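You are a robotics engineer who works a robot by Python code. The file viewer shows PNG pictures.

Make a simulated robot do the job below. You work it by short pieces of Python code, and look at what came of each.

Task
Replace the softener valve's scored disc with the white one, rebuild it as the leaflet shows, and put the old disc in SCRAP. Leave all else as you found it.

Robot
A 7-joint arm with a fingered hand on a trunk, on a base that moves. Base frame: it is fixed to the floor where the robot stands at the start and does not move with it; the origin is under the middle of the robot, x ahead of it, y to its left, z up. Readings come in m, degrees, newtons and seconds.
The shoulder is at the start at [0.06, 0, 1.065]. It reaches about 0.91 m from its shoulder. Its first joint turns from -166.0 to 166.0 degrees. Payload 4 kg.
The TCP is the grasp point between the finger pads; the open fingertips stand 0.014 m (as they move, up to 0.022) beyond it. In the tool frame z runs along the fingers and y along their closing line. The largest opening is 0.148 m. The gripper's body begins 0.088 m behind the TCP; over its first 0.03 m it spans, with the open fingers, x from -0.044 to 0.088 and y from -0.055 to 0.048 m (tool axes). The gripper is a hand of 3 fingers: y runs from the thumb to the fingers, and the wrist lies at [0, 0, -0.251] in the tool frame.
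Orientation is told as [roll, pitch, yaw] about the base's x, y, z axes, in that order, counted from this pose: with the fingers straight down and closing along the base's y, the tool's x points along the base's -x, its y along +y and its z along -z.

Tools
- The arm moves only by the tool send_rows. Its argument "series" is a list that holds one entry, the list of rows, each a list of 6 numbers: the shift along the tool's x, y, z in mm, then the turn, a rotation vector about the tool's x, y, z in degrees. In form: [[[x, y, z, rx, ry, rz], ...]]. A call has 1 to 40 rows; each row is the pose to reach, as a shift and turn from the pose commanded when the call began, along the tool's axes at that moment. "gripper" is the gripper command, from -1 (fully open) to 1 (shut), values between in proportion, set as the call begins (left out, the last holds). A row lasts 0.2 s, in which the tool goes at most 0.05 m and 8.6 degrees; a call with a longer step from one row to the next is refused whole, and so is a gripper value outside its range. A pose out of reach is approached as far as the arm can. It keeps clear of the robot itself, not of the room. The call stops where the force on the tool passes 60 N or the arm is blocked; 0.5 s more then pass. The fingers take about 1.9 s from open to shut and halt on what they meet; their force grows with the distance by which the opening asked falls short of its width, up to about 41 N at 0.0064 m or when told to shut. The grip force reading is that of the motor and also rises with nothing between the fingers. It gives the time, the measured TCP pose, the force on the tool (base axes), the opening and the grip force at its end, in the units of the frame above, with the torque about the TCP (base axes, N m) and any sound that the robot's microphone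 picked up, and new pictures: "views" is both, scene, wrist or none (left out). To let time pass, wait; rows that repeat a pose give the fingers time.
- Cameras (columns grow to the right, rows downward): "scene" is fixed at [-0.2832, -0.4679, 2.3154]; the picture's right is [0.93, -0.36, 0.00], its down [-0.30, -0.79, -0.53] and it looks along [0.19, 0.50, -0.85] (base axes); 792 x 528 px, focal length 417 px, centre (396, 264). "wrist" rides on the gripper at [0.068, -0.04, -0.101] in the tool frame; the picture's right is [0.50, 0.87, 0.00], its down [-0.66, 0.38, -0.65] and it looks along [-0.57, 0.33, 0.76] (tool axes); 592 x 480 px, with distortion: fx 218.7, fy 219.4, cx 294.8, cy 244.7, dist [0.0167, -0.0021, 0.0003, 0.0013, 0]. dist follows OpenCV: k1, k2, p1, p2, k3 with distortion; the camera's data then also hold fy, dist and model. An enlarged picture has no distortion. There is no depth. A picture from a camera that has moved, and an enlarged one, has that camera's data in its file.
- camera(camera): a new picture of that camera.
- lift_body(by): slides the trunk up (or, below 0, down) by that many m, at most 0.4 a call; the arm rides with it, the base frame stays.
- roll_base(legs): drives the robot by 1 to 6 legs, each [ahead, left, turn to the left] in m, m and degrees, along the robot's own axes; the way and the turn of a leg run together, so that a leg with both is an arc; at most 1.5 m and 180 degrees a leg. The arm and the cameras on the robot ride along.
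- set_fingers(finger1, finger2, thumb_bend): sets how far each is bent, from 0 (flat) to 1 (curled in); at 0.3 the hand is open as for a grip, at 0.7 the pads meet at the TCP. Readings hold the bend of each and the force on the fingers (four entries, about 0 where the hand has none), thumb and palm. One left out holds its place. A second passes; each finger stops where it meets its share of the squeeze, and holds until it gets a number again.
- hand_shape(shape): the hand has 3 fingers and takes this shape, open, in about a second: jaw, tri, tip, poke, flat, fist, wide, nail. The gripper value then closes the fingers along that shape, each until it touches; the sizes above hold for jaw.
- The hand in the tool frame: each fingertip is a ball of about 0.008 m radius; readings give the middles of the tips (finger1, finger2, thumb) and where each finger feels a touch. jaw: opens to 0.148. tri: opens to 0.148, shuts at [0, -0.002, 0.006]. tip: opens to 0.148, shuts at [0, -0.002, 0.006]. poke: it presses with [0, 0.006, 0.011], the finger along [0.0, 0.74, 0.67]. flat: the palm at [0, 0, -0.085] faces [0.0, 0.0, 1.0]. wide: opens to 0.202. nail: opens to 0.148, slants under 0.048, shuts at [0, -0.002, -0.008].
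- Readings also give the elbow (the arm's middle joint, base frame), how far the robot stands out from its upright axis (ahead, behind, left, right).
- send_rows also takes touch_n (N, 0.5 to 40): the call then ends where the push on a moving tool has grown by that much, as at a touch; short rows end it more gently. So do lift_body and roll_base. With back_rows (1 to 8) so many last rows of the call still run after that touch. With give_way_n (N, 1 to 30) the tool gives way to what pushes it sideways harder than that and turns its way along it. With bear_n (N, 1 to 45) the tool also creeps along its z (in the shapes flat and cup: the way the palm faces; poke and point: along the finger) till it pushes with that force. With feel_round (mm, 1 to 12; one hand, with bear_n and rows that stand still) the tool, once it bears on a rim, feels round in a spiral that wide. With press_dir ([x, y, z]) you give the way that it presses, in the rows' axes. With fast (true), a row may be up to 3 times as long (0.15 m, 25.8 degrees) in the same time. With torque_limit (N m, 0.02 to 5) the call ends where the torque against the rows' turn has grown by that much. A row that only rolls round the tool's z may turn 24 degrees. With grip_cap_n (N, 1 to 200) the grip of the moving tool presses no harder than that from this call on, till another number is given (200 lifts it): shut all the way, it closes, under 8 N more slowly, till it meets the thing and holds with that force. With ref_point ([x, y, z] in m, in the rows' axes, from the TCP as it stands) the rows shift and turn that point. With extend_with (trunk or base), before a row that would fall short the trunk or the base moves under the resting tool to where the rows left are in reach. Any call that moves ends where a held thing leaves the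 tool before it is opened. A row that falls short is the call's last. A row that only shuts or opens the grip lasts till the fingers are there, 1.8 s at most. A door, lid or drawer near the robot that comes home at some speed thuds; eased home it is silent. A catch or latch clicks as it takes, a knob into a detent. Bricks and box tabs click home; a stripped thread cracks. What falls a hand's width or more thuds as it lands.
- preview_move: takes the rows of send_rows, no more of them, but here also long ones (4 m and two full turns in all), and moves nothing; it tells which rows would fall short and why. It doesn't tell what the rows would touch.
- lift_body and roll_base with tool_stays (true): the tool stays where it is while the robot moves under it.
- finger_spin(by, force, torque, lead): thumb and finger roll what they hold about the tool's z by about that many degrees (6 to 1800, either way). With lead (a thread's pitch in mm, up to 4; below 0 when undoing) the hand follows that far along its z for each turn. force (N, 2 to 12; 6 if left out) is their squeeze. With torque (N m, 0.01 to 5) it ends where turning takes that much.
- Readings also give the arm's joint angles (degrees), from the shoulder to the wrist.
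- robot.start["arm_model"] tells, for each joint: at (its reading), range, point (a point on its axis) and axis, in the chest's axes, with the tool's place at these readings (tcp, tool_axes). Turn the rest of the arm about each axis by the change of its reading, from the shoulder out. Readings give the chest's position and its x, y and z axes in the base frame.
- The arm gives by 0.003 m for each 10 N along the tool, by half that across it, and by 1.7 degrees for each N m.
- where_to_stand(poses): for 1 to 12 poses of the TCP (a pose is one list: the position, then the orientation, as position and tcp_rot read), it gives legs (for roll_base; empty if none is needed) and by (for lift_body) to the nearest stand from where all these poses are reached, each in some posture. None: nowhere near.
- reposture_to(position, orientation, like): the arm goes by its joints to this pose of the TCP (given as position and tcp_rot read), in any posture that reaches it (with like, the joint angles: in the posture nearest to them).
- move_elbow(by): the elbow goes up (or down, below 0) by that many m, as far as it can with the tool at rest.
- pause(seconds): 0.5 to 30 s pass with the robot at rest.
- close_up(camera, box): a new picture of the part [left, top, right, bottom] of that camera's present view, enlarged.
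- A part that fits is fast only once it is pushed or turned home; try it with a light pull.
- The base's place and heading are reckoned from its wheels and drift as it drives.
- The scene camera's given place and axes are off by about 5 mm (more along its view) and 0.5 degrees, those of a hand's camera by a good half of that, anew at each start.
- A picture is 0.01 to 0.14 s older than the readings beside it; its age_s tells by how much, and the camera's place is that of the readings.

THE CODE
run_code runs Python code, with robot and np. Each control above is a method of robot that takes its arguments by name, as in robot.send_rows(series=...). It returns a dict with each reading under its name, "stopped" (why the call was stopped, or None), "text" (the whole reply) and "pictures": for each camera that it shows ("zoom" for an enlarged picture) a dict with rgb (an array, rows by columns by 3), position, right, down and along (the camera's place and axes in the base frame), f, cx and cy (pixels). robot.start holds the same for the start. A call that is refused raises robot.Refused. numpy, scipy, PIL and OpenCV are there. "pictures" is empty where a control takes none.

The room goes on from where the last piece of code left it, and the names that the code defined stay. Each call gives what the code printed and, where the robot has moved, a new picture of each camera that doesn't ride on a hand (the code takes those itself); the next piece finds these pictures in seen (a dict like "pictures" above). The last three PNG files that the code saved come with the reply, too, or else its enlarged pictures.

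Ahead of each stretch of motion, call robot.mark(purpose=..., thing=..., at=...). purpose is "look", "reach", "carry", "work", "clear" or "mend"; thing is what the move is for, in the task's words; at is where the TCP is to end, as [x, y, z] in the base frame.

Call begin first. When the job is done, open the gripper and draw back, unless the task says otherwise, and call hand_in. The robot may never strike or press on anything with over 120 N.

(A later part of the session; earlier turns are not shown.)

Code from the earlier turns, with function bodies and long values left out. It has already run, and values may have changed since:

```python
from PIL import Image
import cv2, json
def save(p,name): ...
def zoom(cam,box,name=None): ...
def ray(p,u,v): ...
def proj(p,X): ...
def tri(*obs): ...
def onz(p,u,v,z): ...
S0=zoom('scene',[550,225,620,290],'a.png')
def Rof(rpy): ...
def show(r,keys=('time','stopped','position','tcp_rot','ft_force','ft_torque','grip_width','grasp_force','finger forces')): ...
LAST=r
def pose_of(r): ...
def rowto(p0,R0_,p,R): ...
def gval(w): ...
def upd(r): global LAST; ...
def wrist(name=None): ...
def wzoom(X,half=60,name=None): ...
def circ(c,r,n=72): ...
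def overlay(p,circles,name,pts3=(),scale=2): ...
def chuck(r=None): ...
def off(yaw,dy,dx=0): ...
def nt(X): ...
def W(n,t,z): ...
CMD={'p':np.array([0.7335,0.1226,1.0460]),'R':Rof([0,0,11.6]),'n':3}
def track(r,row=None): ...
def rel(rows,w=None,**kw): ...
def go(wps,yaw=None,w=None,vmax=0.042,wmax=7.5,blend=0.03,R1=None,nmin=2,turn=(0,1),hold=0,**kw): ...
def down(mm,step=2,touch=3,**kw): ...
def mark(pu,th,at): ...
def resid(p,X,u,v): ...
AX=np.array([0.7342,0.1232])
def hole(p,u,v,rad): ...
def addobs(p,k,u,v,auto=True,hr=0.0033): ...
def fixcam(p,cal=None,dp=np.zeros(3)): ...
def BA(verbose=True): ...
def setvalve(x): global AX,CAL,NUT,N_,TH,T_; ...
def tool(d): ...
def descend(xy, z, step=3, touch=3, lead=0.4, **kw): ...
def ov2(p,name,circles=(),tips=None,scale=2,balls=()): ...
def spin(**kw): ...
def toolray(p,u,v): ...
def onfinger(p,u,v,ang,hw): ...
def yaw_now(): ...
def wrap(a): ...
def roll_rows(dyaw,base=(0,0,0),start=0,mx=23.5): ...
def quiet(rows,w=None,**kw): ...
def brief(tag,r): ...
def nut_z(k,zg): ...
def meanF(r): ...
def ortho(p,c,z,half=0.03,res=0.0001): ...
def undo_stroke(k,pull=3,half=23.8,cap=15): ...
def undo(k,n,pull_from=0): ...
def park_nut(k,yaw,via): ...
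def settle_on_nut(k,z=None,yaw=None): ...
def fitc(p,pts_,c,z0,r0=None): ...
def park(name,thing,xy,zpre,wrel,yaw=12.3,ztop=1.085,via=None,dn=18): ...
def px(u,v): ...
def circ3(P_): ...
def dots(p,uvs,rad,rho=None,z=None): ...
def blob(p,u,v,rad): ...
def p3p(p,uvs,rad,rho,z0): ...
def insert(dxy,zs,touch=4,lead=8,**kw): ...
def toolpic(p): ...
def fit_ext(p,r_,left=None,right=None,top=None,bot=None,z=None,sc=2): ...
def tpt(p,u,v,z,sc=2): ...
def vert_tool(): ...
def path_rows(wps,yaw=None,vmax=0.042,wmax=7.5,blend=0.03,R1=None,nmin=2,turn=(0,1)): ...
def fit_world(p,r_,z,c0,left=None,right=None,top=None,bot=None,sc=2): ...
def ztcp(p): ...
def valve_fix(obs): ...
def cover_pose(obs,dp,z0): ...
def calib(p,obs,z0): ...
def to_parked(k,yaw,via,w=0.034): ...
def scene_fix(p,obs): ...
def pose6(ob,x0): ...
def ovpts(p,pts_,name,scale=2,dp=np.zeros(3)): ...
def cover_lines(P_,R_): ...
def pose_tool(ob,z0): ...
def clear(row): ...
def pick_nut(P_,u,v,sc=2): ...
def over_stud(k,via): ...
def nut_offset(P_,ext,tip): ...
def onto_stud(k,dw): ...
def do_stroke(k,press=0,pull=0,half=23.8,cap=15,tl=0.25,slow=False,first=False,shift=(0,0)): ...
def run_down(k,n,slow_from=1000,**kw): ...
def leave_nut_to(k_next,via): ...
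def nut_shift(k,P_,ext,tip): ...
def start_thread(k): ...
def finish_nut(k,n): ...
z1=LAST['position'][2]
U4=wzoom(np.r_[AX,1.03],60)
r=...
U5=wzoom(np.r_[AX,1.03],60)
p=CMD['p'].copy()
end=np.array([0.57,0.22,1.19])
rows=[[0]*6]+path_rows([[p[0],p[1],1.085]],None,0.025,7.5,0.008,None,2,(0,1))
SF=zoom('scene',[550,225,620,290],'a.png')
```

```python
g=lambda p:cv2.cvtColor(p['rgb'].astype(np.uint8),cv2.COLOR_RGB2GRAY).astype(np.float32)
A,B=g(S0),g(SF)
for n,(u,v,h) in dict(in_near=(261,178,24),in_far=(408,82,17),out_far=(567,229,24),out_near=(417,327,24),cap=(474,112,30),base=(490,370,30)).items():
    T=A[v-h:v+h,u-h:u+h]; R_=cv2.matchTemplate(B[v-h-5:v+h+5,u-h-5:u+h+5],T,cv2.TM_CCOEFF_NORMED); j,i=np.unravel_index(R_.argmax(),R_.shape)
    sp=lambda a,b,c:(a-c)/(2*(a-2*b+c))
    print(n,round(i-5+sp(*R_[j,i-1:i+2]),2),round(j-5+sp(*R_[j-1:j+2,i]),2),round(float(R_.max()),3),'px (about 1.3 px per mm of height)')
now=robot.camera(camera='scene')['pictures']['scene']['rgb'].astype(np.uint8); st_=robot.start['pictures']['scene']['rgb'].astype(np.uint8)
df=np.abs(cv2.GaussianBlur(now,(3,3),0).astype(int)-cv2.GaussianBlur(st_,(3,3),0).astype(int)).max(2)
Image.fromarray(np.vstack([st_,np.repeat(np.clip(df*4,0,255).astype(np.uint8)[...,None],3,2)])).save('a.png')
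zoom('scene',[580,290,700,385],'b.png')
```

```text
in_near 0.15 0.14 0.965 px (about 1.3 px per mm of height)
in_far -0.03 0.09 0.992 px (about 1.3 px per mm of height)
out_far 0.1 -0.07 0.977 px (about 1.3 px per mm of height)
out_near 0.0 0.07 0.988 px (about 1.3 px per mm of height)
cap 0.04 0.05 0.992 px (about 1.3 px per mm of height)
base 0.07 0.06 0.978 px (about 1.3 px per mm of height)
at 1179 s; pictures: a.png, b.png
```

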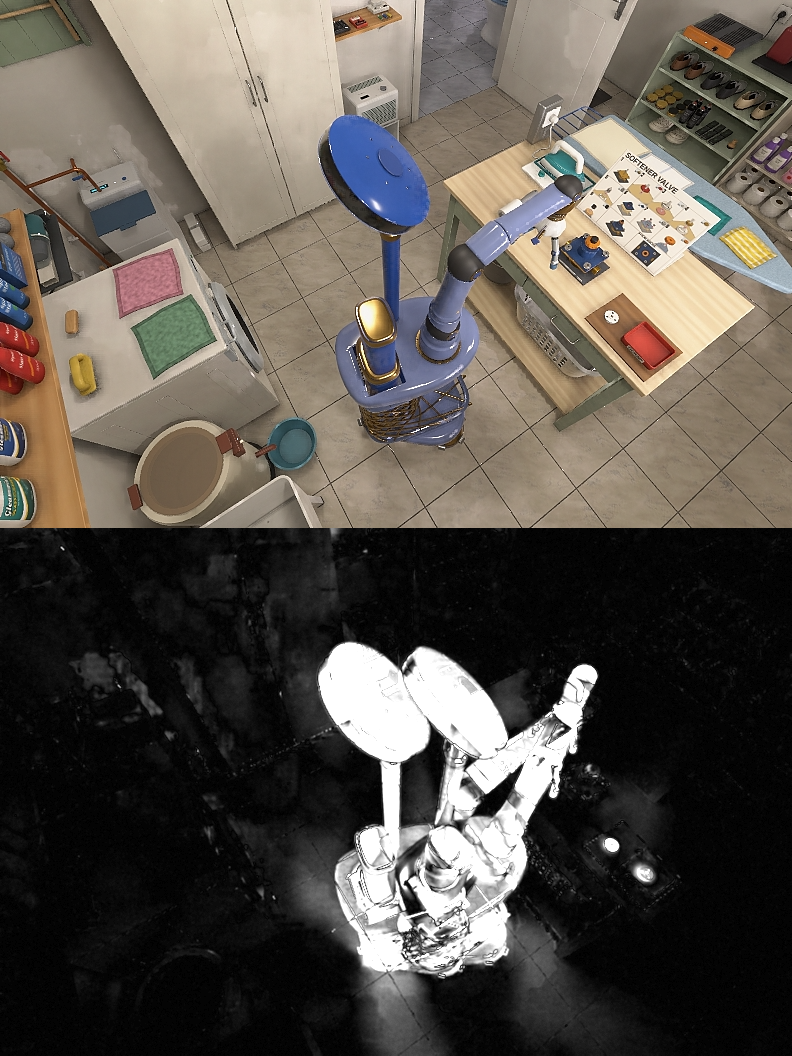

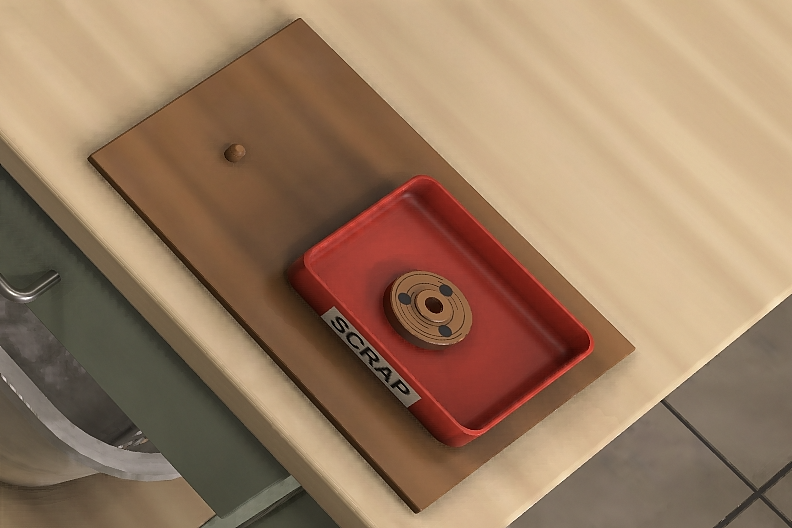

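Request:
hand_in()

```text
Handed in.
```

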